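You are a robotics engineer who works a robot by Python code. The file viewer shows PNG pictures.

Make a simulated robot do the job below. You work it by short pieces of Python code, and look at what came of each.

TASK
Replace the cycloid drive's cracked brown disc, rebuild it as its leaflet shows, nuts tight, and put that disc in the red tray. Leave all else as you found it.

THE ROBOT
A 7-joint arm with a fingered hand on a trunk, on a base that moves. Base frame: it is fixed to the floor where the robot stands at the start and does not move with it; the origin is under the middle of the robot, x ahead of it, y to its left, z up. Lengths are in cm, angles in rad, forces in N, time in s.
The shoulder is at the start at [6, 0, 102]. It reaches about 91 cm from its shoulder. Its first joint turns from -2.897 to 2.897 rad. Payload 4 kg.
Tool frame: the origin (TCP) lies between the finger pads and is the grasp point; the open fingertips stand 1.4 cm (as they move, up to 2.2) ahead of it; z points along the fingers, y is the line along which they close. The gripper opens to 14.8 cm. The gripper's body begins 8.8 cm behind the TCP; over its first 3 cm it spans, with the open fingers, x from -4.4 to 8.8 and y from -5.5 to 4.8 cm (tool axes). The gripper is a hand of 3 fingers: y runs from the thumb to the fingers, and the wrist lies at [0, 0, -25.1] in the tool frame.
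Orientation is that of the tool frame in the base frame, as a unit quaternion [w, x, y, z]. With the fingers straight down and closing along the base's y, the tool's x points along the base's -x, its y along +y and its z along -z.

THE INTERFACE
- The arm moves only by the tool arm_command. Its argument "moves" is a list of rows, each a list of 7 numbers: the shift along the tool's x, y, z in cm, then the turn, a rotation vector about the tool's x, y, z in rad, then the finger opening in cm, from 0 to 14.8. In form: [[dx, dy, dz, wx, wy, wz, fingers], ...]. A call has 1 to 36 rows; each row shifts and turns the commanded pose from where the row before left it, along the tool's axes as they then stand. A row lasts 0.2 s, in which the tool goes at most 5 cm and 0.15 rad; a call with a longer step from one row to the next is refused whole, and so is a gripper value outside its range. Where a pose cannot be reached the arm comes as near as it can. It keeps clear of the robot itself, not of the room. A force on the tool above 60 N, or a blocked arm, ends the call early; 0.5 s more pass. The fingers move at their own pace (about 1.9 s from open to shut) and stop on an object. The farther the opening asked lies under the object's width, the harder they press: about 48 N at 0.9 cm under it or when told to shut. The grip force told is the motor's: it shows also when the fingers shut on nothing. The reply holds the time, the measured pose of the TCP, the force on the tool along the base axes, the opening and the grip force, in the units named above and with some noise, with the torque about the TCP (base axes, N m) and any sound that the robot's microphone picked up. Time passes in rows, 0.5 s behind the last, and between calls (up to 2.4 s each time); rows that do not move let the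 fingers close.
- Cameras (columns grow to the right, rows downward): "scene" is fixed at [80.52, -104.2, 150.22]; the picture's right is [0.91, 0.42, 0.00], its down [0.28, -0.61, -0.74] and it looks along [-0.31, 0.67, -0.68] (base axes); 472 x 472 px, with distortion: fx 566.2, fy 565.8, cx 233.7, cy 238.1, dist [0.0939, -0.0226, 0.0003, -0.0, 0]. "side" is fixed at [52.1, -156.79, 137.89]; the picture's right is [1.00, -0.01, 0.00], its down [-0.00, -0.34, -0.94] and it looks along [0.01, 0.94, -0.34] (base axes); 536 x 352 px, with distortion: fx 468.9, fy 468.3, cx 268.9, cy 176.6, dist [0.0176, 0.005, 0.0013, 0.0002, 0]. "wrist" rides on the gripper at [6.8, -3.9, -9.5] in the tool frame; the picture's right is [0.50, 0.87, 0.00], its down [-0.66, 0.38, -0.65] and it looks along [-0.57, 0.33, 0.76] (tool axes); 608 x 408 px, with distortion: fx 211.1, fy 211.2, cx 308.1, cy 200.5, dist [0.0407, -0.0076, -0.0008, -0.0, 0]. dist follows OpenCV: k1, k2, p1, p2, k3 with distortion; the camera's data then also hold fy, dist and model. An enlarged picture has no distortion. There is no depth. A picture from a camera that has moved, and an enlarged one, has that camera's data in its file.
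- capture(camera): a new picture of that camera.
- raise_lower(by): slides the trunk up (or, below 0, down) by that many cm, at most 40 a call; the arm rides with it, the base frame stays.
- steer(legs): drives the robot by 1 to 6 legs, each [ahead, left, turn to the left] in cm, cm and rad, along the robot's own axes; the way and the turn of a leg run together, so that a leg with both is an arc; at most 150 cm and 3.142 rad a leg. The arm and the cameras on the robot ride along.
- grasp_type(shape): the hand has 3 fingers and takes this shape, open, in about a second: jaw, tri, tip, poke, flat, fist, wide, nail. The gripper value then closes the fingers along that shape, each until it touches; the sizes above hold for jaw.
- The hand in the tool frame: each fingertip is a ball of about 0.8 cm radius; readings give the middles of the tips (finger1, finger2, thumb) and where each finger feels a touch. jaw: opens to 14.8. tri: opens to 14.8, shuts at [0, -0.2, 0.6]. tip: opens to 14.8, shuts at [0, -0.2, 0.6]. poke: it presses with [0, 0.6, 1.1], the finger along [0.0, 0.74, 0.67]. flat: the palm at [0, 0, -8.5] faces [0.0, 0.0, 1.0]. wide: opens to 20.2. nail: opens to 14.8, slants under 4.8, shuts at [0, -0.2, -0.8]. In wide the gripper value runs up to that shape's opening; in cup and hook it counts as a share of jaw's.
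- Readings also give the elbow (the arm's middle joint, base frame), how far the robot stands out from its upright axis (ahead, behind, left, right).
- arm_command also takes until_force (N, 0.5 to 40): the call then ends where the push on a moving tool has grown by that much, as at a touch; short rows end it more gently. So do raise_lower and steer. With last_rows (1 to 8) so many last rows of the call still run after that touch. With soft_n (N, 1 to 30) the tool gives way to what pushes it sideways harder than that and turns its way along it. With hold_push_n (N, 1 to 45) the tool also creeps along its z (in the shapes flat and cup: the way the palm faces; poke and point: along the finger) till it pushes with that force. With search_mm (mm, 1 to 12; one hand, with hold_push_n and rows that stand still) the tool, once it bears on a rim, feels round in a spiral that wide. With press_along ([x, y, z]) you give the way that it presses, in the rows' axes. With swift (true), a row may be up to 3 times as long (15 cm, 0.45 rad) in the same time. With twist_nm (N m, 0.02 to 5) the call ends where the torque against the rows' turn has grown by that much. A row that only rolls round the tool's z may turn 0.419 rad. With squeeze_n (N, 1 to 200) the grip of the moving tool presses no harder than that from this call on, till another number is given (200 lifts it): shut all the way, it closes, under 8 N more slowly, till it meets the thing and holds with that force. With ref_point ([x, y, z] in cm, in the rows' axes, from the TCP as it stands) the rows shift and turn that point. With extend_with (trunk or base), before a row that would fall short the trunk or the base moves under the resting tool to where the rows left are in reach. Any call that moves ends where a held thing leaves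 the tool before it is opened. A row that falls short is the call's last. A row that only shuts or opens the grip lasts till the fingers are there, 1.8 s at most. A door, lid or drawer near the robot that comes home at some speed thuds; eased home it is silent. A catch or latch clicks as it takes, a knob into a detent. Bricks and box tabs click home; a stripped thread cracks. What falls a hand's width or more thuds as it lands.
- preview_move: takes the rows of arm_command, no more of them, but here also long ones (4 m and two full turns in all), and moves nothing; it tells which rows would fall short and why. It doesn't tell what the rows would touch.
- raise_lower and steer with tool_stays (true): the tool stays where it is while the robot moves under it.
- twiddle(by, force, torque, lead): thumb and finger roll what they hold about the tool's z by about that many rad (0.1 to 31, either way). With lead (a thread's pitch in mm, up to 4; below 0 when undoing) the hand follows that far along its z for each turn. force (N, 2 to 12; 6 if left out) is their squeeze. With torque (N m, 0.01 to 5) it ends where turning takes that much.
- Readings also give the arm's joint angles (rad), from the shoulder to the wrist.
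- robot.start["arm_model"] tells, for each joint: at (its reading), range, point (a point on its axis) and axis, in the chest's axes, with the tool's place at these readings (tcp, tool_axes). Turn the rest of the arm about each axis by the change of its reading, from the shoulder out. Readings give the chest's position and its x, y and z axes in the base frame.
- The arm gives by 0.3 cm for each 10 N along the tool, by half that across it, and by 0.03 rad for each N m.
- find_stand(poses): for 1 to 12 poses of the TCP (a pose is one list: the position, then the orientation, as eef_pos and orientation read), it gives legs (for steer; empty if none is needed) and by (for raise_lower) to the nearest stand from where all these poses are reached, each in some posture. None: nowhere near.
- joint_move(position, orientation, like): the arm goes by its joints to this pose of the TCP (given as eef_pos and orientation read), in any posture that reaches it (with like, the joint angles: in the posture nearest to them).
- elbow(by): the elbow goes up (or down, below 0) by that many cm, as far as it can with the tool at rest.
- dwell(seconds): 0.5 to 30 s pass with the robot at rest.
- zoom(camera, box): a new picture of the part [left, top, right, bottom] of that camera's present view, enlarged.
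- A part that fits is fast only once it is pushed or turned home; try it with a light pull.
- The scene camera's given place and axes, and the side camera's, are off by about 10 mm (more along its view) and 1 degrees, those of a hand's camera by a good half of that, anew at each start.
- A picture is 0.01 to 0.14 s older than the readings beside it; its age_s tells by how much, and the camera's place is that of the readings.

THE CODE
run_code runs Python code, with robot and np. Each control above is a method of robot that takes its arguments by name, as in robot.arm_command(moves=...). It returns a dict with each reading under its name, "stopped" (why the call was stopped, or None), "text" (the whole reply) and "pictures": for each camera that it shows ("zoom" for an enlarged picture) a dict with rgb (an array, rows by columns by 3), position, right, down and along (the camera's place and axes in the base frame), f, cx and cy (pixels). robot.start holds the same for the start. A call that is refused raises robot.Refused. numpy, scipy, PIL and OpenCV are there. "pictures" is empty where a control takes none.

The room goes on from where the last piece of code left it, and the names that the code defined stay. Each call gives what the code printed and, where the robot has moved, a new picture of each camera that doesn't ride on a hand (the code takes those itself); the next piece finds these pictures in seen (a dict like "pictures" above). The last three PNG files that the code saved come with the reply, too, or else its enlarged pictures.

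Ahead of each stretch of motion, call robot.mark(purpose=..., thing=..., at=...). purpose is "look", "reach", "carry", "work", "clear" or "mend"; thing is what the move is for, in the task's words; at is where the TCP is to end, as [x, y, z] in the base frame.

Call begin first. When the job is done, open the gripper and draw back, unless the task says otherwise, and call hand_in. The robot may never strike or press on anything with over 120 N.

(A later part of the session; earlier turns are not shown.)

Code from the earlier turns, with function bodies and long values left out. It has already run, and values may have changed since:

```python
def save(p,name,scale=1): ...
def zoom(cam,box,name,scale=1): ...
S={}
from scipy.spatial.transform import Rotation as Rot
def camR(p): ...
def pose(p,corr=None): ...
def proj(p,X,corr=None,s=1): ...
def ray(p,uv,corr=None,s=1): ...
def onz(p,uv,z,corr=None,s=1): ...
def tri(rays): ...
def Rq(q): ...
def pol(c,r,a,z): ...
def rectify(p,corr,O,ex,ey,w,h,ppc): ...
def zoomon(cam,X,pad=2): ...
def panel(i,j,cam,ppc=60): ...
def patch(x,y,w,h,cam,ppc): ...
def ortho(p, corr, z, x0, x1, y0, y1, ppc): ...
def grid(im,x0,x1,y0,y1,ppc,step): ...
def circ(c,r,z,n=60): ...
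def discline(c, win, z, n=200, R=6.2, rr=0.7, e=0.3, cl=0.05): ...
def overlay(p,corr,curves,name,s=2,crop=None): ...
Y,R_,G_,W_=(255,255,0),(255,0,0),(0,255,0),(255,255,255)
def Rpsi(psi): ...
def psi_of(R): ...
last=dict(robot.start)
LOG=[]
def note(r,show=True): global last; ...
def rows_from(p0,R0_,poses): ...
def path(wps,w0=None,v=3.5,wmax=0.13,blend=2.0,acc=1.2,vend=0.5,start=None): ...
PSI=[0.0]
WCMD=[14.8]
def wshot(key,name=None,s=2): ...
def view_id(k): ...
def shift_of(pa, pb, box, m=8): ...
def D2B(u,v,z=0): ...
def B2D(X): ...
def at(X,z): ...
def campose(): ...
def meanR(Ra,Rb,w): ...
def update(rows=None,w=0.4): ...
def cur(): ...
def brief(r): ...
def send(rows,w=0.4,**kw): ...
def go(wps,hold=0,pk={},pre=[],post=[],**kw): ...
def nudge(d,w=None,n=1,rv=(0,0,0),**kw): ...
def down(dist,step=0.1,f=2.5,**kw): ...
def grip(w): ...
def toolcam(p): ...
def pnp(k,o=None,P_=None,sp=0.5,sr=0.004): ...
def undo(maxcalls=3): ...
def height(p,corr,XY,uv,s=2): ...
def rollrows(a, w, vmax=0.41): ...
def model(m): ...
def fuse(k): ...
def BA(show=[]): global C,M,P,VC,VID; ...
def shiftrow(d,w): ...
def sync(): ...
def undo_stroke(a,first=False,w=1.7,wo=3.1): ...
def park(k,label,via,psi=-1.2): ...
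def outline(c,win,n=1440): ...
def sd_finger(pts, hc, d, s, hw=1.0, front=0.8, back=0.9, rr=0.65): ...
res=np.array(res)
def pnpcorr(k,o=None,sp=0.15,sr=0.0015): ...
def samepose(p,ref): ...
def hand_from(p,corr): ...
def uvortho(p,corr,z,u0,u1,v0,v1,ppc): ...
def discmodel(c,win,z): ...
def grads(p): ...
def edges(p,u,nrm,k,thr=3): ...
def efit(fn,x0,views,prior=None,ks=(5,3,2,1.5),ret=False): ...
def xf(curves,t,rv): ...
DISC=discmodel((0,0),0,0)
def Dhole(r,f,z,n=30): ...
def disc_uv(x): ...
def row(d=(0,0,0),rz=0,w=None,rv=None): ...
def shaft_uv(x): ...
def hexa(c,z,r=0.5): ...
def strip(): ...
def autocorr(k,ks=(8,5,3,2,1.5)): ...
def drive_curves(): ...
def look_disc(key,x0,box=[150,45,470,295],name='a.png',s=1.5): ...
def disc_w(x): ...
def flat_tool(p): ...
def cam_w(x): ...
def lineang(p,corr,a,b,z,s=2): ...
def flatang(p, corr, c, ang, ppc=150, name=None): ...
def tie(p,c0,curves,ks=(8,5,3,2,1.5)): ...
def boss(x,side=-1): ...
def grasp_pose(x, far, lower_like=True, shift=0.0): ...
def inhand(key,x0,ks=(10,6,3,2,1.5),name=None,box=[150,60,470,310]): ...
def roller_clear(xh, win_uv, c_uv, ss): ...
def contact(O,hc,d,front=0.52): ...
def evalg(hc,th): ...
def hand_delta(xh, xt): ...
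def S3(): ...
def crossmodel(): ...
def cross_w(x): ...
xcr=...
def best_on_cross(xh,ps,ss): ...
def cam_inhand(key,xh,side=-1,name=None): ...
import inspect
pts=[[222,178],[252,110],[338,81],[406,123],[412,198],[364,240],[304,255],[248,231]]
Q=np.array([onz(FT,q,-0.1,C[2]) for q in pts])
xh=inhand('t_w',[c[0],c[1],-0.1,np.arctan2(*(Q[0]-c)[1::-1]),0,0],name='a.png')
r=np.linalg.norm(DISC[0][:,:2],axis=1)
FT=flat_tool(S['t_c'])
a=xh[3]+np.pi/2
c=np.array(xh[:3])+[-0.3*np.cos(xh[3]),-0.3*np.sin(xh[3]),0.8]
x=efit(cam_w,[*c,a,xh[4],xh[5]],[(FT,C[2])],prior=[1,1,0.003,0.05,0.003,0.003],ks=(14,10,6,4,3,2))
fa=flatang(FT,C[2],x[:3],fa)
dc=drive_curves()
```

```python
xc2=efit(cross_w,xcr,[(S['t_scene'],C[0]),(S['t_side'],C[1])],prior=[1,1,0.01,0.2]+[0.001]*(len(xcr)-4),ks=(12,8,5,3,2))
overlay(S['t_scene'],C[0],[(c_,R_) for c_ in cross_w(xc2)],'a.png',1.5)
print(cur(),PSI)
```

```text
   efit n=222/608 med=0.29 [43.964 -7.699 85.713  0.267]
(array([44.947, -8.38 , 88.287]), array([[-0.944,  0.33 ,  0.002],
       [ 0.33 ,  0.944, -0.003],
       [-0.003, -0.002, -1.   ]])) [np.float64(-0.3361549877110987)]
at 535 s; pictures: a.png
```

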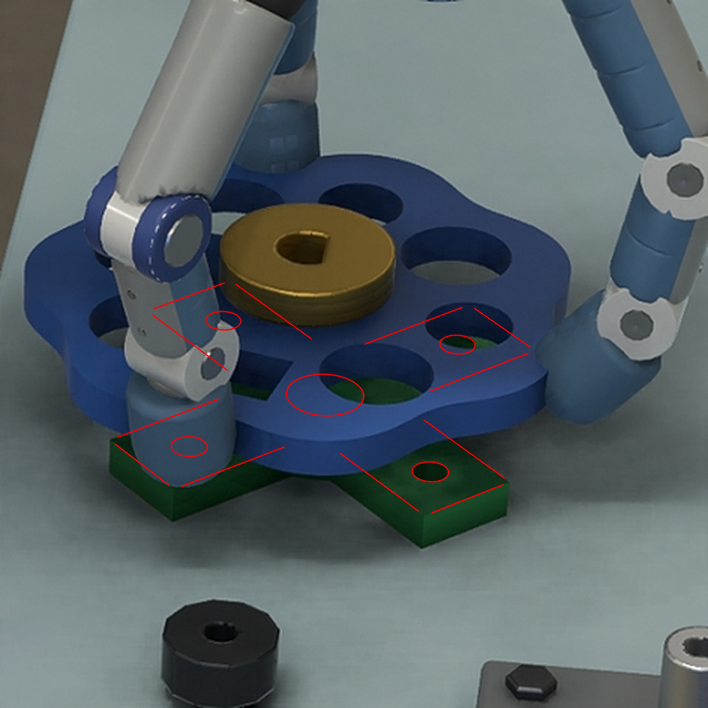

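```python
xcr=xc2
p,R=cur(); ps=psi_of(R)
dc_=p[:2]+Rot.from_rotvec([0,0,ps]).apply([xh[0],xh[1],0])[:2]; d=xcr[:2]-dc_; print(d)
tgt=np.array([p[0]+d[0],p[1]+d[1],86.95])
robot.mark(purpose='mend',thing='new disc',at=[float(tgt[0]),float(tgt[1]),86.65])
go([(tgt,ps,7.0)],pk=dict(v=1.0,acc=0.5,vend=0.3))
down(0.45,step=0.075,f=1.5)
xh=inhand('u1',xh)
```

```text
[0.628 0.124]
t 536.3 pos [45.62, -8.24, 86.78] psi -0.336 tilt [0.001 0.004] F [0.6, -0.3, -1.8] T [-0.03, -0.02, 0.01] w 8.95 gf 9.7 q7 -0.51 elbow [19.44, -27.0, 117.65] stopped None
    {'fingertips': [[5.69, 3.54, 0.62], [-3.67, 1.85, 0.49], [0.0, -5.17, 0.61]], 'touch': [[5.51, 3.37, 0.61], [-3.5, 1.76, 0.55], [0.1, -4.99, 0.65]]}
    cmd [45.575 -8.256 86.95 ] read-cmd [ 0.045  0.016 -0.17 ] cam-cmd [ 0.101 -0.013 -0.157] rot [ 0.004 -0.001  0.001] [ 0.005  0.002 -0.001]
t 537.7 pos [45.61, -8.01, 86.82] psi -0.336 tilt [0.001 0.004] F [0.3, 0.4, -0.8] T [-0.06, -0.02, -0.01] w 8.95 gf 9.7 q7 -0.508 elbow [19.59, -27.05, 117.56] stopped stopped in row 4: the force on the tool changed by as much as was asked; the commanded pose now lies on the row's line, as far along as the tool got
    {'fingertips': [[5.69, 3.54, 0.62], [-3.67, 1.85, 0.49], [0.0, -5.17, 0.61]], 'touch': [[5.49, 3.25, 0.61], [-3.45, 1.77, 0.49], [0.06, -4.94, 0.64]]}
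    cam tcp [45.69  -8.279 86.644]
   efit n=648/828 med=0.23 [-1.717 -0.022 -0.108 -1.177  0.001  0.001]
   top edge in tool z at f1,f2,thumb [0.1  0.11 0.11] s [6.7  4.11 5.17]
at 538 s; pictures: scene, side, t.png
```

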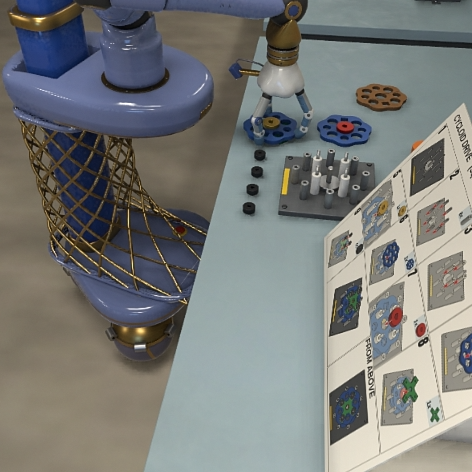

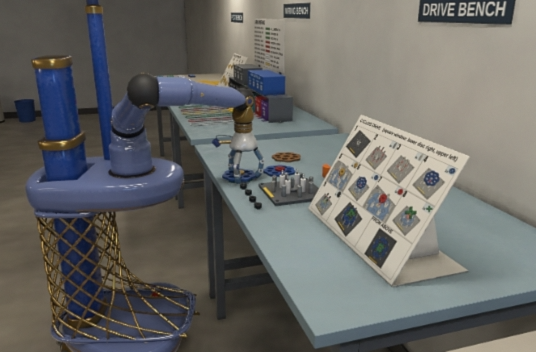

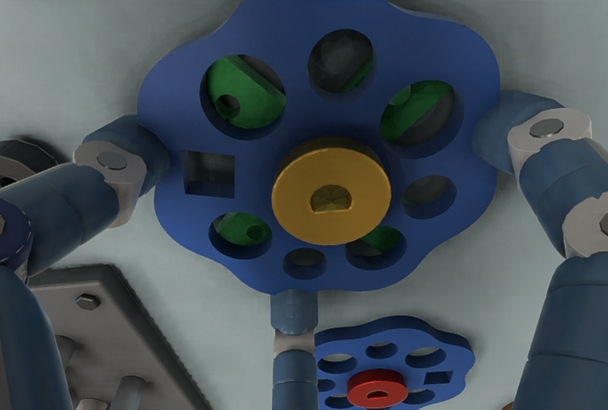

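```python
def cam_off(key,xh,side=-1,name=None):
    a=xh[3]-side*np.pi/2; c=np.array(xh[:3])+[-0.3*np.cos(xh[3]),-0.3*np.sin(xh[3]),0.8]
    u=proj(flat_tool(robot_wrist),c[None],C[2])[0]
    S[key]=zoom('wrist',[int(u[0]-48),int(u[1]-38),int(u[0]+48),int(u[1]+34)],'t.png'); FT=flat_tool(S[key])
    x=efit(cam_w,[*c,a,xh[4],xh[5]],[(FT,C[2])],prior=[1,1,0.003,0.05,0.003,0.003],ks=(14,10,6,4,3,2))
    fa=flatang(FT,C[2],x[:3],x[3]); fa=flatang(FT,C[2],x[:3],fa)
    print('   flat off %.3f'%(fa-a),'cam centre in disc',Rot.from_rotvec([0,0,-a]).apply(x[:3]-xh[:3]))
    x[3]=fa
    if name: overlay(FT,C[2],[(c_,G_) for c_ in cam_w(x)],name,1.2)
    return x,fa-a
robot_wrist=robot.capture(camera='wrist')['pictures']['wrist']
_=cam_off('u1c',xh)
robot.mark(purpose='mend',thing='yellow cam',at=[45.6,-7.8,86.65])
rp=[float(-xh[0]),float(xh[1]),0.0]
r=brief(robot.arm_command(moves=[[0,0,0.03,0,0,-0.22/4,7.0]]*4,ref_point=rp)); update(); sync()
xh=inhand('u2',xh); _=cam_off('u2c',xh,name='a.png')
```

```text
efit n=123/150 med=0.32 [-1.881  0.227  0.755  0.498 -0.001 -0.001]
   flat off 0.230 cam centre in disc [-0.056  0.293  0.863]
t 538.9 pos [45.64, -7.86, 86.64] psi -0.114 tilt [0. 0.] F [0.0, -0.1, -0.3] T [-0.06, -0.01, 0.03] w 8.89 gf 10.3 q7 -0.707 elbow [19.94, -27.28, 116.53] stopped None
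    {'fingertips': [[5.64, 3.51, 0.62], [-3.35, 1.9, 0.44], [0.0, -5.17, 0.61]], 'touch': [[5.4, 3.4, 0.6], [-3.33, 1.74, 0.44], [0.04, -5.01, 0.63]]}
    cam tcp [45.694 -7.794 86.698]
   efit n=647/828 med=0.23 [-1.768 -0.146 -0.104 -1.221  0.     0.   ]
   top edge in tool z at f1,f2,thumb [0.1  0.1  0.11] s [6.64 3.85 5.17]
   efit n=118/150 med=0.40 [-1.901  0.139  0.784  0.529 -0.005  0.012]
   flat off 0.084 cam centre in disc [-0.027  0.314  0.888]
at 539 s; pictures: scene, side, t.png, a.png
```

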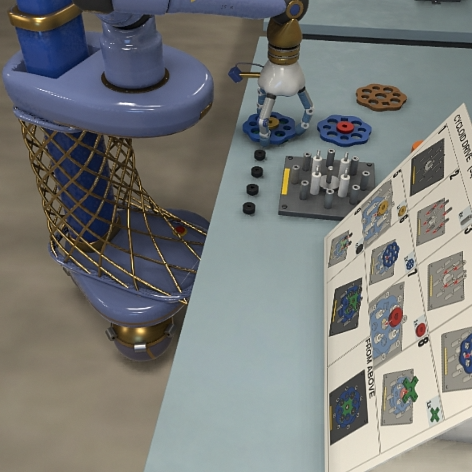

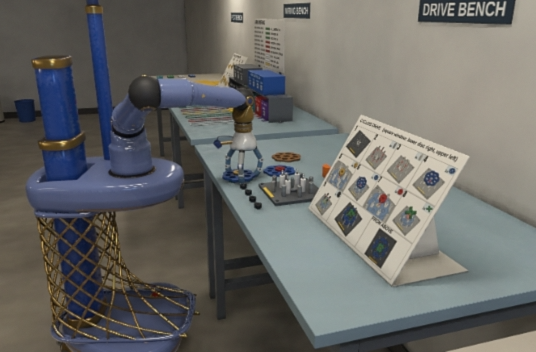

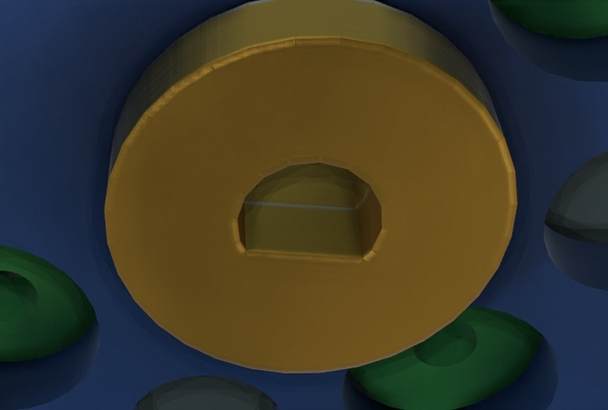

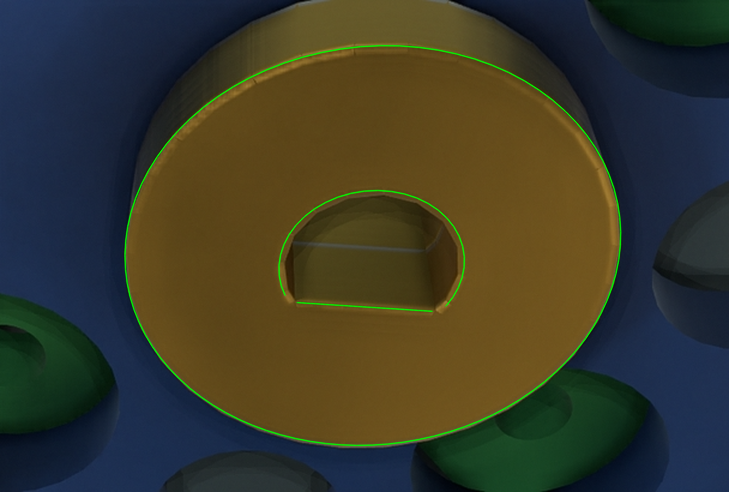

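```python
rp=[float(-xh[0]),float(xh[1]),0.0]
r=brief(robot.arm_command(moves=[[0,0,0.0,0,0,-0.12/3,7.0]]*3,ref_point=rp)); update(); sync()
xh=inhand('u3',xh,name='b.png'); _=cam_off('u3c',xh,name='a.png')
S['t_scene']=zoom('scene',[238,90,308,160],'c.png')
```

```text
t 540.0 pos [45.71, -7.74, 86.72] psi 0.004 tilt [-0.002  0.004] F [0.0, -0.6, 0.8] T [-0.04, 0.02, 0.01] w 8.85 gf 10.2 q7 -0.819 elbow [20.28, -27.12, 116.74] stopped None
    {'fingertips': [[5.3, 3.6, 0.58], [-3.31, 1.99, 0.47], [0.0, -5.25, 0.6]], 'touch': [[5.36, 3.37, 0.59], [-3.13, 1.77, 0.45], [-0.04, -5.12, 0.51]]}
    cam tcp [45.656 -7.61  86.793]
   efit n=656/828 med=0.23 [-1.706 -0.197 -0.089 -1.254  0.001 -0.001]
   top edge in tool z at f1,f2,thumb [0.09 0.08 0.09] s [6.41 3.86 5.25]
   efit n=122/150 med=0.44 [-1.826  0.028  0.784  0.412 -0.005  0.009]
   flat off -0.005 cam centre in disc [-0.044  0.251  0.873]
at 540 s; pictures: scene, side, t.png, a.png, c.png
```

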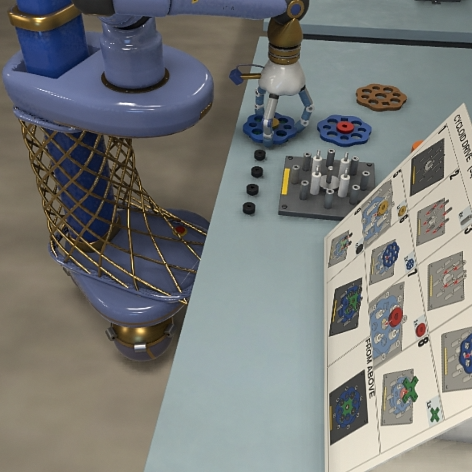

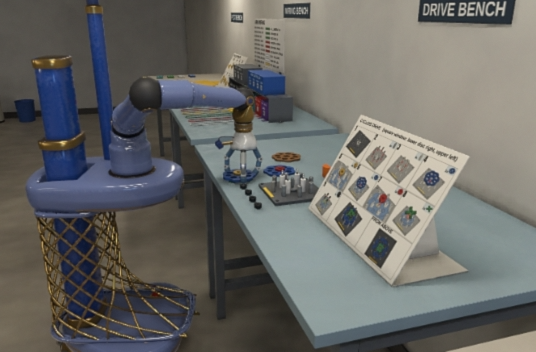

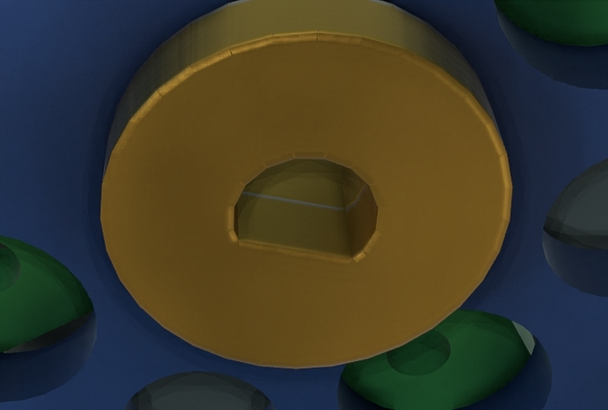

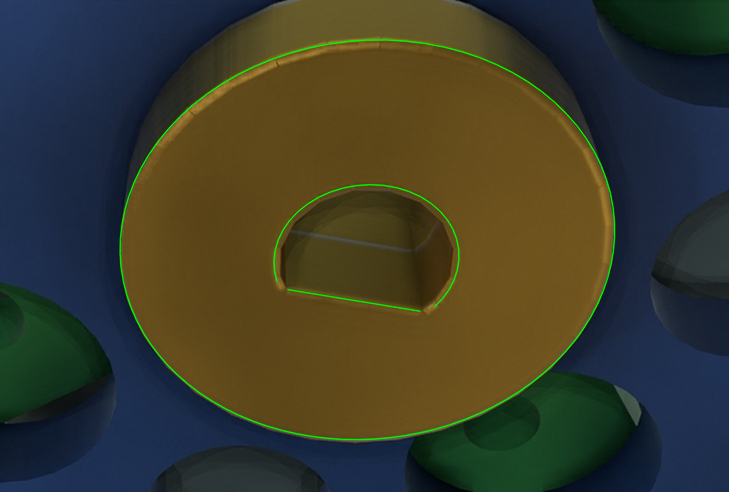

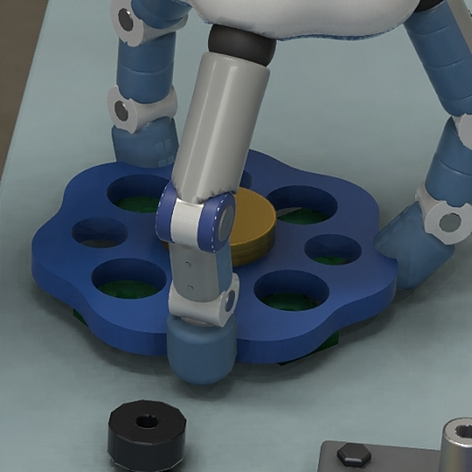

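```python
robot.mark(purpose='mend',thing='new disc',at=[45.1,-8.5,86.95])
send(grip(13.0))
note(robot.grasp_type(shape='tip'),False); WCMD[0]=14.8; print(last['width'],last['shape'],last['fingertips'],last['touch'])
xh=inhand('u4',xh,name='b.png'); _=cam_off('u4c',xh)
OUT=DISC[0][:,:2]
def pred(xt,front=0.52):
    O_=xf([DISC[0]],0,[0,0,xt[2]])[0][:,:2]+np.array(xt[:2]); ss=[];an=[];tq=0
    for a in np.radians([150,30,-90]):
        d=np.array([np.cos(a),np.sin(a)]); s,q,n=contact(O_,np.zeros(2),d,front); ss.append(s); an.append(n)
    hc,rot,cl=roller_clear([xt[0],xt[1],0,xt[2]],-np.pi/2,(0,-0.3),ss)
    return np.array(ss),np.array(an),np.array(cl)
res=[]
for x_ in np.arange(-1.8,-0.5,0.1):
    for y_ in np.arange(0.3,1.5,0.1):
        for a_ in np.arange(-1.05,-0.78,0.03):
            ss,an,cl=pred((x_,y_,a_)); 
            if ss.max()<7.5: res.append((cl.min(),x_,y_,a_,*ss,*an,*cl[:,0]))
res=np.array(res); np.set_printoptions(linewidth=200)
print(np.round(res[np.argsort(-res[:,0])[:25]],2))
```

```text
t 541.9 pos [45.56, -7.6, 86.48] psi 0.004 tilt [-0.002  0.004] F [0.06, -0.06, 0.41] T [0.03, -0.02, 0.0] w 13.18 gf 0.1 q7 -0.819 elbow [20.28, -27.12, 116.74] stopped None
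    {'fingertips': [[6.52, 3.75, 0.54], [-6.26, 3.75, 0.59], [0.0, -7.31, 0.59]]}
    cmd [45.683 -7.675 86.757] read-cmd [-0.123  0.075 -0.277] cam-cmd [-0.003 -0.019 -0.162] rot [ 0.001  0.001 -0.   ] [-0.002 -0.001  0.001]
Traceback (most recent call last):
  File "code103", line 3, in <module>
    note(robot.grasp_type(shape='tip'),False); WCMD[0]=14.8; print(last['width'],last['shape'],last['fingertips'],last['touch'])
                                                                                                                  ~~~~^^^^^^^^^
KeyError: 'touch'
at 543 s; pictures: scene, side
```

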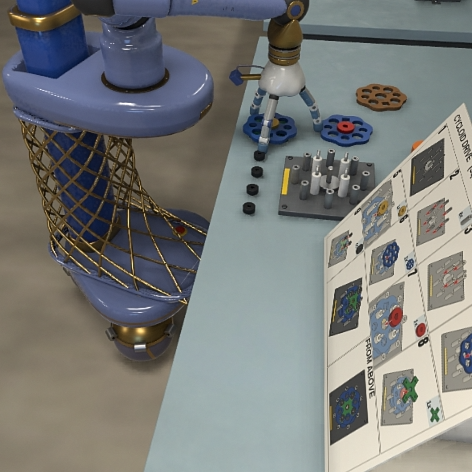

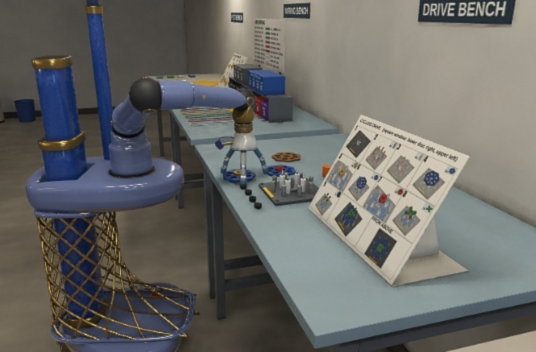

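```python
print(last['text'])
S['t_scene']=zoom('scene',[238,95,378,195],'c.png')
S['t_w']=robot.capture(camera='wrist')['pictures']['wrist']; save(S['t_w'],'a.png',1.5)
xh=inhand('u4',xh,name='b.png'); 
```

```text
clock: 542.8
eef_pos: [45.55, -7.6, 86.48]
orientation: [-0.001, -0.002, 1.0, 0.002]
force: [0.6, -0.4, 0.2]
torque: [0.02, -0.02, 0.01]
width: 14.7
gripper_force: 0.0
shape: tip
fingertips: [[7.11, 4.13, 0.61], [-7.05, 4.13, 0.59], [0.08, -8.21, 0.6]]
joint angles: [-1.93, -1.134, -1.581, 2.011, -1.171, 1.381, -0.819]
elbow: [20.28, -27.12, 116.74]
trunk travel left (down, up): [-45.7, 13.3]
robot x, y, heading: [-0.08, -0.14, -0.004]
stands out: [53.9, 28.5, 31.0, 35.4]
chest position: [0.12, 0.07, 102.17]
chest axes: [[1.0, 0.0, 0.0], [0.0, 1.0, 0.0], [0.0, 0.0, 1.0]]
   efit n=700/828 med=0.23 [-1.71  -0.196  0.033 -1.254 -0.004 -0.002]
   top edge in tool z at f1,f2,thumb [-0.02 -0.03 -0.06] s [8.22 8.17 8.21]
at 543 s; pictures: a.png, t.png, b.png
```

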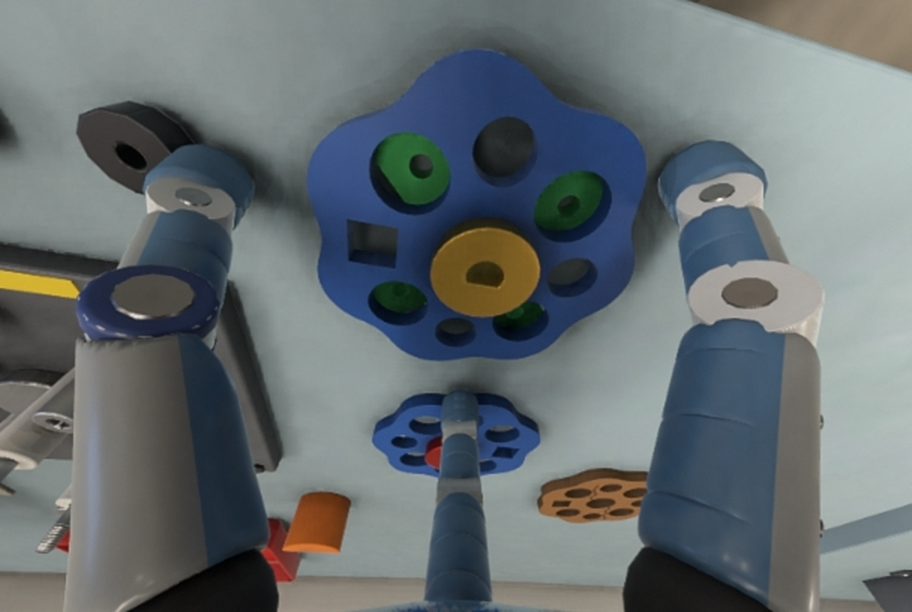

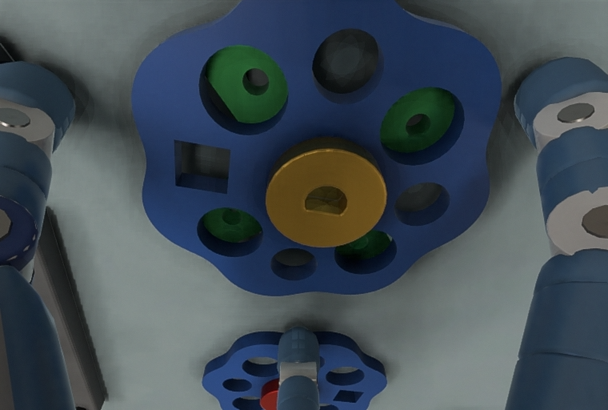

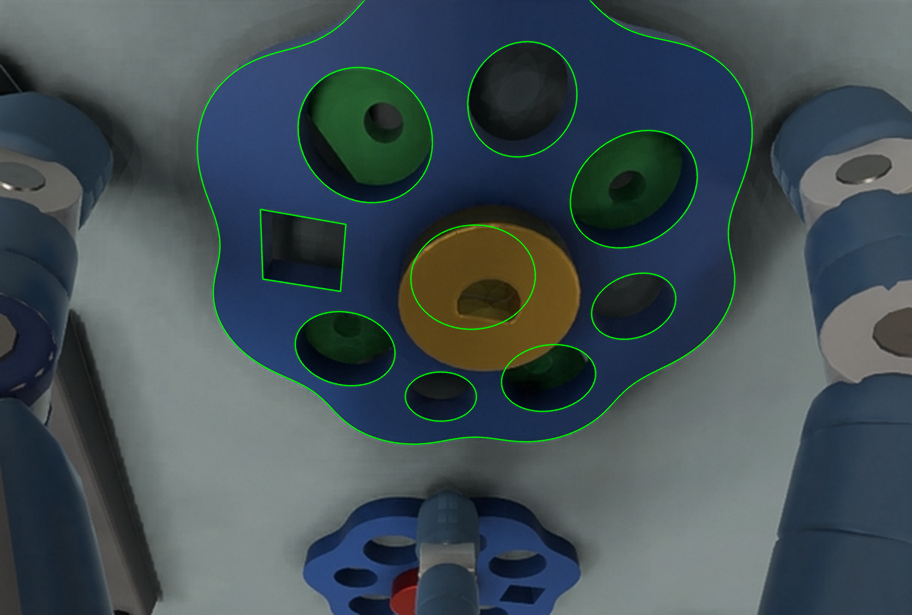

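```python
_=cam_off('u4c',xh)
def pred(xt,front=0.52):
    O_=xf([DISC[0]],0,[0,0,xt[2]])[0][:,:2]+np.array(xt[:2]); ss=[];an=[];tq=0
    for a in np.radians([150,30,-90]):
        d=np.array([np.cos(a),np.sin(a)]); s,q,n=contact(O_,np.zeros(2),d,front); ss.append(s); an.append(n)
    hc,rot,cl=roller_clear([xt[0],xt[1],0,xt[2]],-np.pi/2,(0,-0.3),ss)
    return np.array(ss),np.array(an),np.array(cl)
res=[]
for x_ in np.arange(-1.8,-0.5,0.1):
    for y_ in np.arange(0.3,1.5,0.1):
        for a_ in np.arange(-1.05,-0.78,0.03):
            ss,an,cl=pred((x_,y_,a_)); 
            if ss.max()<7.5: res.append((cl.min(),x_,y_,a_,*ss,*an,*cl[:,0]))
res=np.array(res); np.set_printoptions(linewidth=200)
print(np.round(res[np.argsort(-res[:,0])[:25]],2))
```

```text
efit n=122/150 med=0.48 [-1.856  0.055  0.915  0.412 -0.009  0.009]
   flat off -0.004 cam centre in disc [-0.061  0.284  0.882]
[[  0.62  -1.5    0.7   -0.93   7.4    5.15   5.39  16.49 -16.96  12.27   0.62   0.68   0.72]
 [  0.6   -1.4    0.7   -0.9    7.37   5.23   5.41  17.37 -18.68   6.9    0.6    0.66   0.6 ]
 [  0.59  -1.6    0.6   -0.93   7.48   5.02   5.47  15.65 -13.47  15.81   0.59   0.64   0.62]
 [  0.59  -1.5    0.6   -0.93   7.38   5.12   5.49  16.49 -13.47  12.27   0.64   0.59   0.72]
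 [  0.57  -1.4    0.7   -0.93   7.3    5.25   5.41  16.7  -13.47   8.72   0.57   0.63   0.77]
 [  0.57  -1.4    0.8   -0.9    7.39   5.25   5.31  18.21 -18.68   6.9    0.66   0.57   0.6 ]
 [  0.55  -1.5    0.7   -0.9    7.47   5.13   5.39  17.37 -18.68  10.44   0.55   0.61   0.7 ]
 [  0.54  -1.4    0.6   -0.93   7.28   5.22   5.51  16.49 -13.47   8.72   0.66   0.54   0.77]
 [  0.53  -1.5    0.8   -0.93   7.43   5.17   5.29  16.7  -16.96  12.27   0.53   0.71   0.72]
 [  0.52  -1.3    0.7   -0.93   7.2    5.35   5.43  16.7  -13.47   8.72   0.52   0.58   0.67]
 [  0.52  -1.5    0.8   -0.9    7.49   5.14   5.29  18.21 -18.68  10.44   0.63   0.52   0.7 ]
 [  0.51  -1.4    0.6   -0.9    7.34   5.21   5.51  15.99 -15.24   6.9    0.51   0.73   0.6 ]
 [  0.51  -1.5    0.5   -0.93   7.35   5.09   5.59  15.65 -13.47  12.27   0.55   0.51   0.72]
 [  0.5   -1.3    0.7   -0.9    7.26   5.33   5.42  18.21 -15.24   6.9    0.65   0.71   0.5 ]
 [  0.5   -1.6    0.5   -0.93   7.45   5.     5.57  14.27 -13.47  15.81   0.5    0.56   0.62]
 [  0.5   -1.3    0.6   -0.9    7.24   5.3    5.52  17.37 -15.24   6.9    0.56   0.68   0.5 ]
 [  0.5   -1.3    0.8   -0.9    7.28   5.35   5.32  18.41 -18.68   6.9    0.61   0.62   0.5 ]
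 [  0.5   -1.3    0.9   -0.9    7.3    5.37   5.22  18.41 -18.68   6.9    0.53   0.53   0.5 ]
 [  0.49  -1.3    0.6   -0.93   7.17   5.31   5.53  16.7   -9.94   8.72   0.61   0.49   0.67]
 [  0.48  -1.4    0.8   -0.93   7.32   5.28   5.31  16.15 -16.96   8.72   0.48   0.72   0.77]
 [  0.48  -1.4    0.9   -0.9    7.41   5.27   5.21  18.41 -22.05   6.9    0.58   0.48   0.6 ]
 [  0.47  -1.2    0.7   -0.93   7.1    5.45   5.44  16.15 -13.47   5.18   0.47   0.53   0.58]
 [  0.47  -1.3    0.5   -0.9    7.22   5.27   5.62  15.99 -11.75   6.9    0.47   0.59   0.5 ]
 [  0.46  -1.4    0.5   -0.93   7.25   5.19   5.61  15.65  -9.94   8.72   0.6    0.46   0.77]
 [  0.46  -1.5    0.6   -0.9    7.44   5.1    5.49  15.99 -15.24  10.44   0.46   0.7    0.7 ]]
at 543 s; pictures: t.png
```

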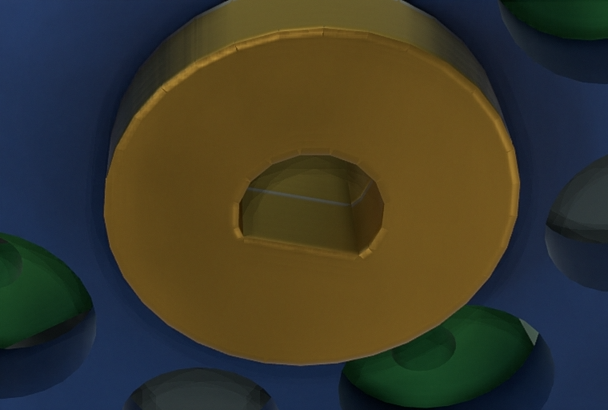

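```python
XT=(-1.25,0.72,-0.90)
print(pred(XT))
d,dps=hand_delta(xh,XT); print(d,dps)
update(); p,R=cur()
tgt=p+d+[0,0,0.3]
robot.mark(purpose='reach',thing='new disc',at=[float(v) for v in tgt])
go([(tgt,psi_of(R)+dps,14.1)],pk=dict(v=1.5,acc=0.5,vend=0.3,wmax=0.1))
xh=inhand('u5',[*XT[:2],-0.27,XT[2],0,0],name='b.png'); print(pred((xh[0],xh[1],xh[3])))
```

```text
(array([7.216, 5.387, 5.402]), array([ 18.213, -15.242,   3.392]), array([[0.66, 0.66],
       [0.72, 0.72],
       [0.45, 0.45]]))
[-0.782 -1.308  0.   ] -0.354372598301807
    cam tcp [45.67  -7.694 86.595]
t 544.4 pos [45.05, -8.97, 86.92] psi -0.342 tilt [-0.002  0.002] F [-0.3, 0.5, 0.6] T [-0.01, 0.0, -0.01] w 13.95 gf 0.0 q7 -0.52 elbow [18.58, -27.29, 117.74] stopped None
    {'fingertips': [[6.82, 3.87, 0.63], [-6.84, 3.93, 0.55], [0.05, -7.86, 0.57]]}
    cmd [44.828 -8.955 86.837] read-cmd [ 0.222 -0.015  0.083] cam-cmd [ 0.1   -0.047  0.094] rot [0.002 0.002 0.008] [ 0.004 -0.001  0.007]
   efit n=733/828 med=0.21 [-1.047  0.559 -0.295 -0.922 -0.004 -0.   ]
   top edge in tool z at f1,f2,thumb [0.3  0.3  0.27] s [7.84 7.89 7.86]
(array([6.925, 5.543, 5.588]), array([17.159, -9.476,  2.138]), array([[0.56, 0.56],
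       [0.38, 0.38],
       [0.37, 0.37]]))
at 544 s; pictures: scene, side, t.png, b.png
```

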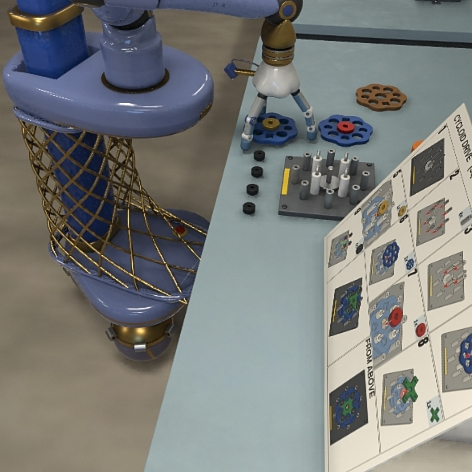

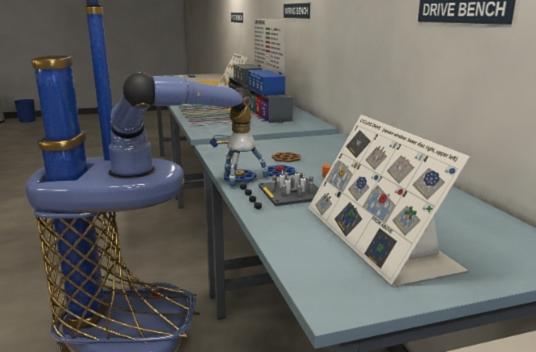

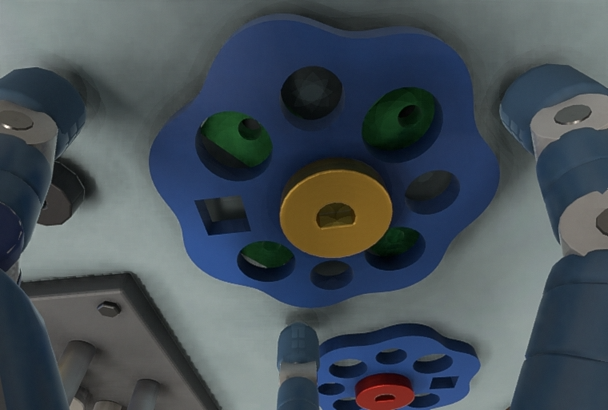

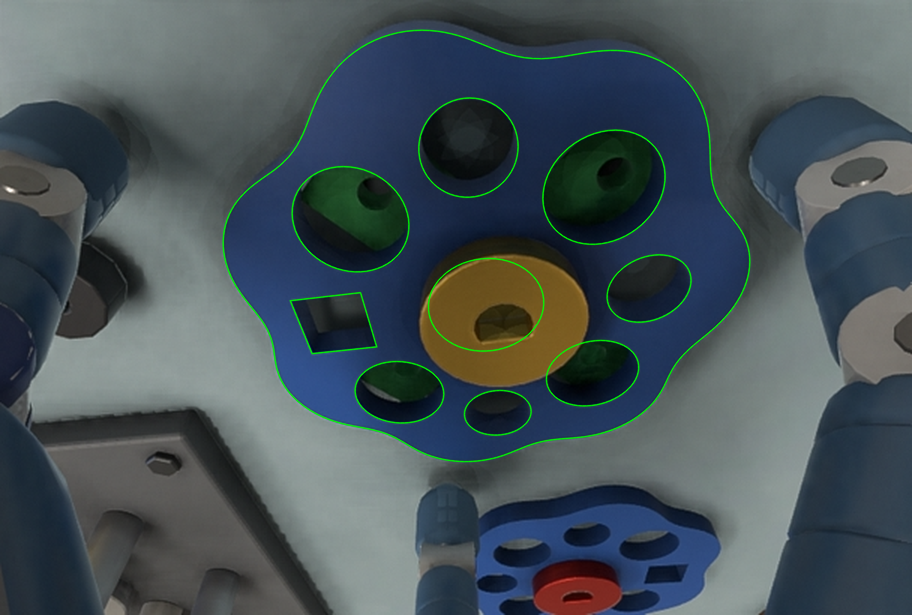

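```python
d,dps=hand_delta(xh,(-1.33,0.78,-0.90)); print(d,dps)
send(row(d,dps)+row()+grip(8.0),squeeze_n=12)
xh=inhand('u6',[-1.3,0.75,-0.27,-0.9,0,0],name='b.png'); print(roller_clear(xh,-np.pi/2,(0,-0.3),S3())); _=cam_off('u6c',xh)
```

```text
[ 0.166 -0.324  0.   ] -0.021898104883425917
t 546.5 pos [45.18, -9.13, 86.93] psi -0.372 tilt [0.001 0.004] F [-0.16, -0.19, 0.23] T [0.01, 0.01, 0.01] w 10.46 gf 11.8 q7 -0.504 elbow [18.64, -27.26, 117.6] stopped None
    {'fingertips': [[5.88, 3.38, 0.71], [-4.3, 2.41, 0.5], [-0.07, -5.59, 0.7]], 'touch': [[5.76, 3.12, 0.75], [-4.0, 2.36, 0.52], [0.21, -5.09, 0.71]]}
    cmd [45.059 -9.292 86.873] read-cmd [0.121 0.162 0.057] cam-cmd [0.098 0.065 0.009] rot [ 0.003 -0.001 -0.003] [ 0.001 -0.003 -0.002]
   efit n=700/828 med=0.22 [-1.283  0.54  -0.267 -1.042 -0.003 -0.   ]
   top edge in tool z at f1,f2,thumb [0.28 0.27 0.25] s [6.78 4.93 5.59]
(array([ 0.836, -1.413]), np.float64(-30.2827420587427), [(np.float64(-0.03), np.float64(-0.04)), (np.float64(-0.26), np.float64(-0.26)), (np.float64(0.26), np.float64(0.26))])
   efit n=20/150 med=0.35 [-1.417  0.751  0.533  0.528 -0.003 -0.   ]
   flat off 0.140 cam centre in disc [-0.009  0.25   0.8  ]
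at 547 s; pictures: scene, side, b.png, t.png
```

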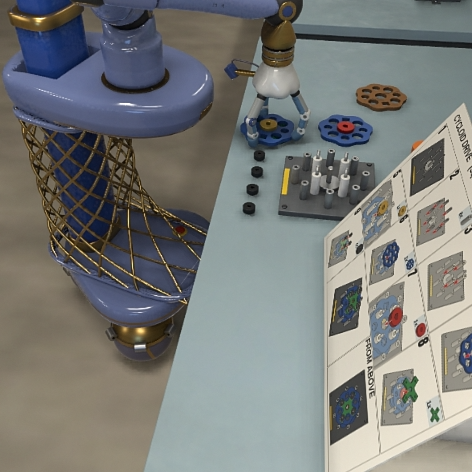

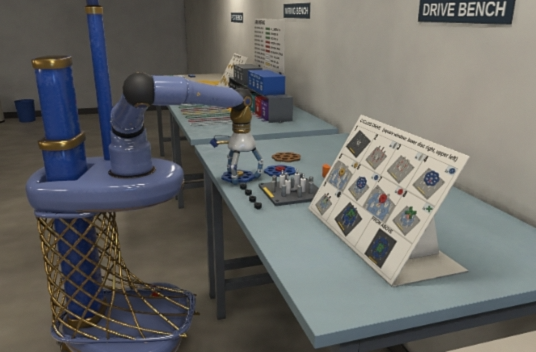

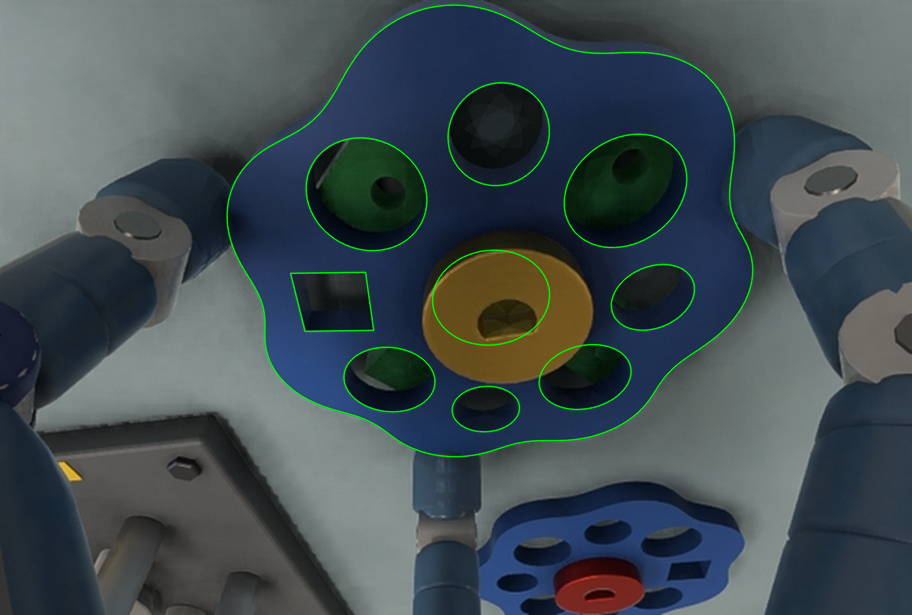

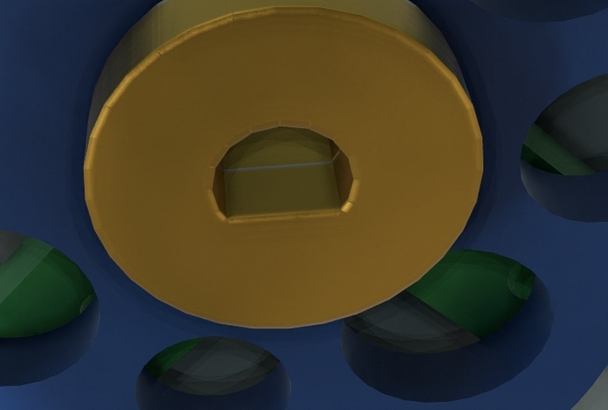

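```python
S['u7']=zoom('wrist',[150,60,470,310],'a.png')
FT=flat_tool(S['u7'])
best=None
xh=inhand('u7',[-1.7,0.1,-0.27,-1.18,0,0],ks=(16,10,6,3,2,1.5),name='b.png')
```

```text
efit n=654/828 med=0.24 [-1.536  0.083 -0.289 -1.115 -0.004 -0.001]
   top edge in tool z at f1,f2,thumb [0.3  0.29 0.27] s [6.78 4.93 5.59]
at 547 s; pictures: a.png, b.png
```

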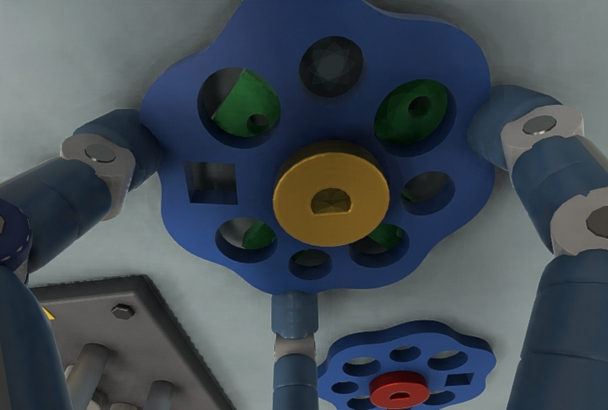

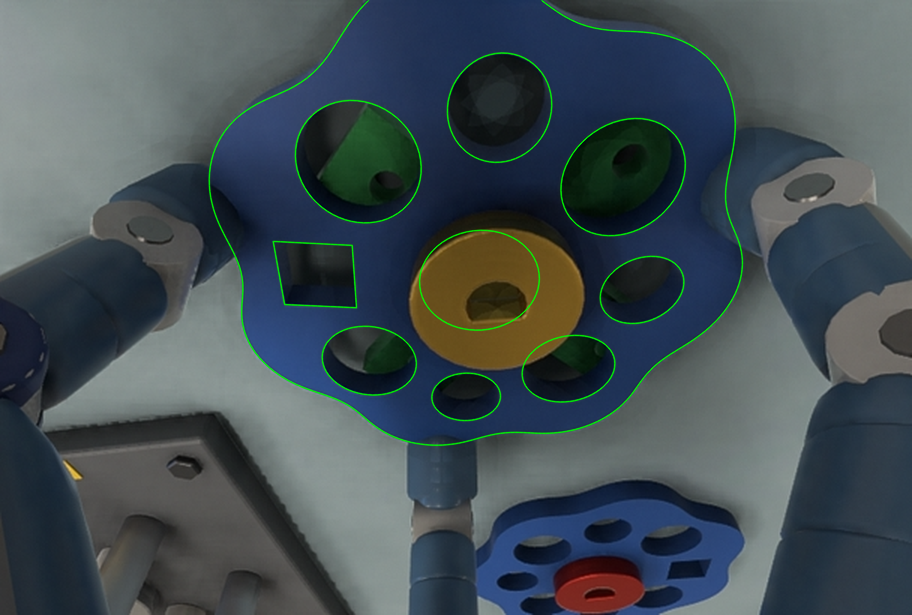

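```python
xc,off=cam_off('u7c',xh)
robot.mark(purpose='mend',thing='yellow cam',at=[45.3,-8.6,86.9])
rp=[float(-xh[0]),float(xh[1]),0.0]; a=float(off+0.07); n=int(np.ceil(abs(a)/0.06))
r=brief(robot.arm_command(moves=[[0,0,0.0,0,0,-a/n,8.0]]*n+[[0,0,0,0,0,0,8.0]],ref_point=rp)); update(); sync()
xh=inhand('u8',xh,ks=(16,10,6,3,2,1.5),name='b.png'); xc,off=cam_off('u8c',xh,name='a.png')
```

```text
efit n=127/150 med=0.31 [-1.701  0.357  0.595  0.723 -0.004  0.001]
   flat off 0.153 cam centre in disc [-0.027  0.318  0.884]
t 548.0 pos [45.21, -8.89, 86.86] psi -0.150 tilt [-0.002  0.004] F [-0.1, 0.5, 0.5] T [0.02, -0.04, -0.02] w 9.31 gf 11.8 q7 -0.707 elbow [18.8, -27.32, 117.07] stopped None
    {'fingertips': [[5.55, 3.3, 0.73], [-3.67, 1.9, 0.43], [0.03, -5.39, 0.55]], 'touch': [[5.51, 3.27, 0.72], [-3.45, 1.79, 0.52], [0.14, -5.22, 0.61]]}
    cam tcp [45.143 -8.984 86.787]
   efit n=658/828 med=0.23 [-1.628 -0.209 -0.261 -1.186  0.     0.001]
   top edge in tool z at f1,f2,thumb [0.26 0.27 0.26] s [6.46 4.13 5.39]
   efit n=125/150 med=0.29 [-1.812  0.048  0.606  0.468 -0.001 -0.001]
   flat off -0.008 cam centre in disc [-0.074  0.307  0.867]
at 548 s; pictures: scene, side, b.png, t.png, a.png
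```

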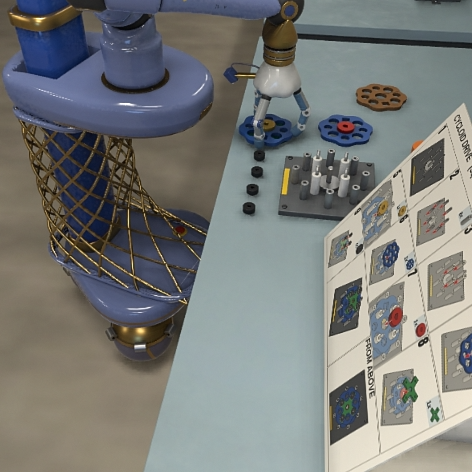

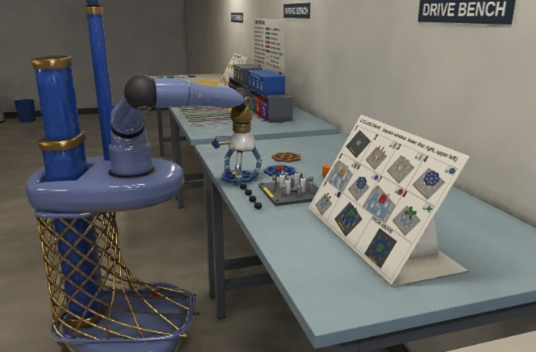

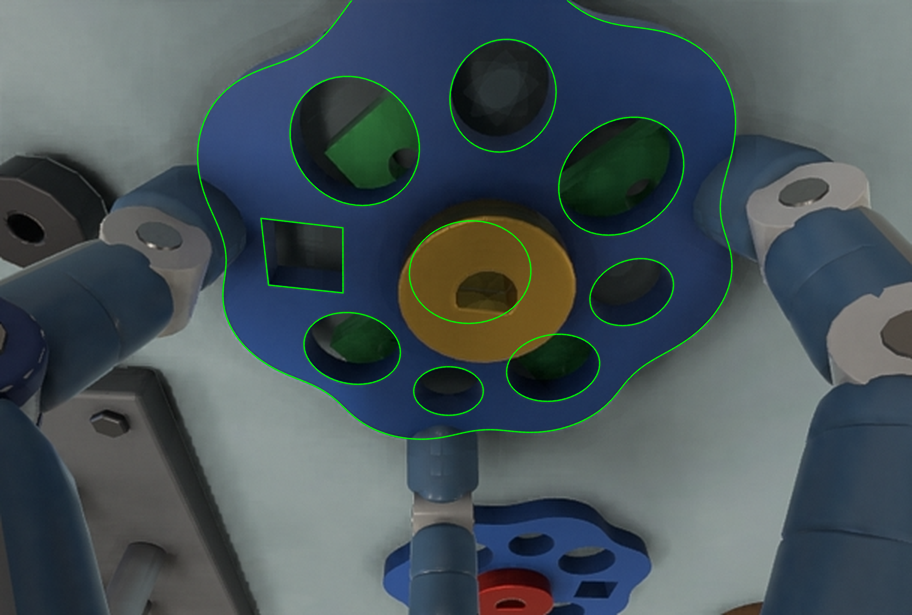

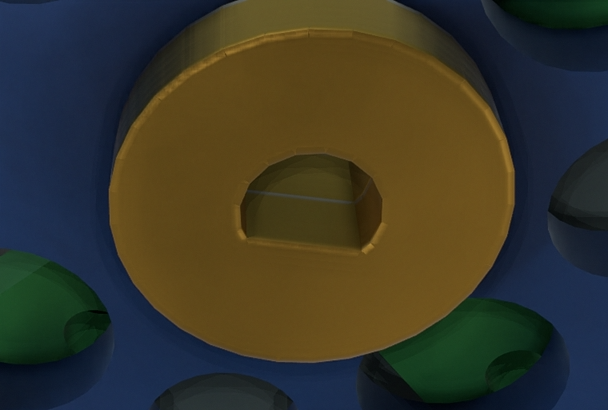

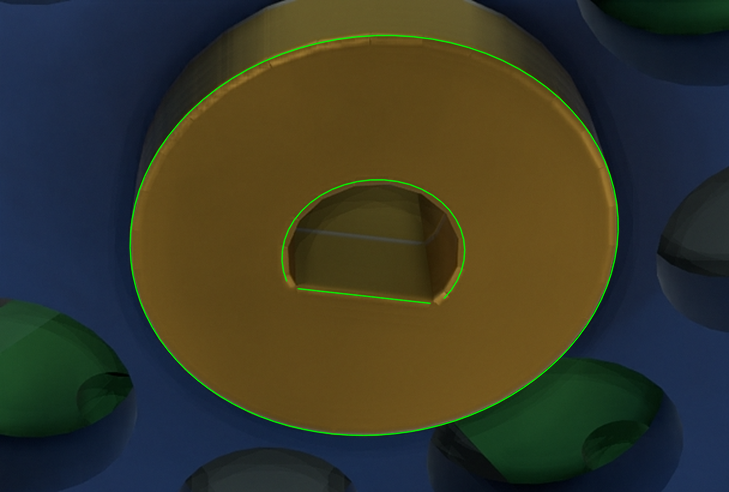

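```python
def seat_pose(xh,win,c_uv):
    rot=win-xh[3]; hc=np.array(c_uv)-Rot.from_rotvec([0,0,rot]).apply([xh[0],xh[1],0])[:2]
    ps=rot+M['yaw']; ps=(ps+1.3+np.pi)%(2*np.pi)-np.pi-1.3
    return D2B(hc[0],hc[1],0),ps
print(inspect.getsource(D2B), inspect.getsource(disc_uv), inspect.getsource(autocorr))
hc,ps=seat_pose(xh,-np.pi/2,(0,-0.3)); print(hc,ps)
p,R=cur()
robot.mark(purpose='carry',thing='new disc',at=[float(hc[0]),float(hc[1]),91.0])
go([([p[0],p[1],90.0],psi_of(R),8.0),([p[0]+3,p[1]-2.3,94.6],psi_of(R),8.0),([hc[0],hc[1],94.6],ps,8.0),([hc[0],hc[1],93.6],ps,8.0)],pk=dict(v=2.2,acc=0.6,vend=0.3,blend=1.5))
xh=inhand('v1',xh,ks=(10,6,3,2,1.5),name='b.png'); xc,off=cam_off('v1c',xh)
```

```text
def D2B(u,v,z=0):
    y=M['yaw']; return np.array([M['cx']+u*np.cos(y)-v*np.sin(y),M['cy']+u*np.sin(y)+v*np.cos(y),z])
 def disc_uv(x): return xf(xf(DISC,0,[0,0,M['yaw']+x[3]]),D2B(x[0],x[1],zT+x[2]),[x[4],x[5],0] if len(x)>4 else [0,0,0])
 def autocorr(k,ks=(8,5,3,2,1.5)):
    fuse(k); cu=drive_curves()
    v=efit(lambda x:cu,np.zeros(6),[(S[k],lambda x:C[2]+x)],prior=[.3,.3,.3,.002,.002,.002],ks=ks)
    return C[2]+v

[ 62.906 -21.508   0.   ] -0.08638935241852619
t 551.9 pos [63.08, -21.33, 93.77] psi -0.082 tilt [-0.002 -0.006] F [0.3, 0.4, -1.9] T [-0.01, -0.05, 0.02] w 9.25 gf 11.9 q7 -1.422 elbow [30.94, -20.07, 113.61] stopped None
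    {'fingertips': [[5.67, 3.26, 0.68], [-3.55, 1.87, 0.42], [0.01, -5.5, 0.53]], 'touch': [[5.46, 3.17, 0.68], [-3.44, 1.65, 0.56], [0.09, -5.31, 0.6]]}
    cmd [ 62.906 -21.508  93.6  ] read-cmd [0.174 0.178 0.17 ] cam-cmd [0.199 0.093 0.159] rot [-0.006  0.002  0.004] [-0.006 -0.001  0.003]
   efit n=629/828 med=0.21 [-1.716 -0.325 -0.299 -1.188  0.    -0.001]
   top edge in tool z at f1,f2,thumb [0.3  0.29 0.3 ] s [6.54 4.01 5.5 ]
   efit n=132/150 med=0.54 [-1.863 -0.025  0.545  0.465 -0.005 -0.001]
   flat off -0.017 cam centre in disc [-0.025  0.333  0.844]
at 552 s; pictures: scene, side, b.png, t.png
```

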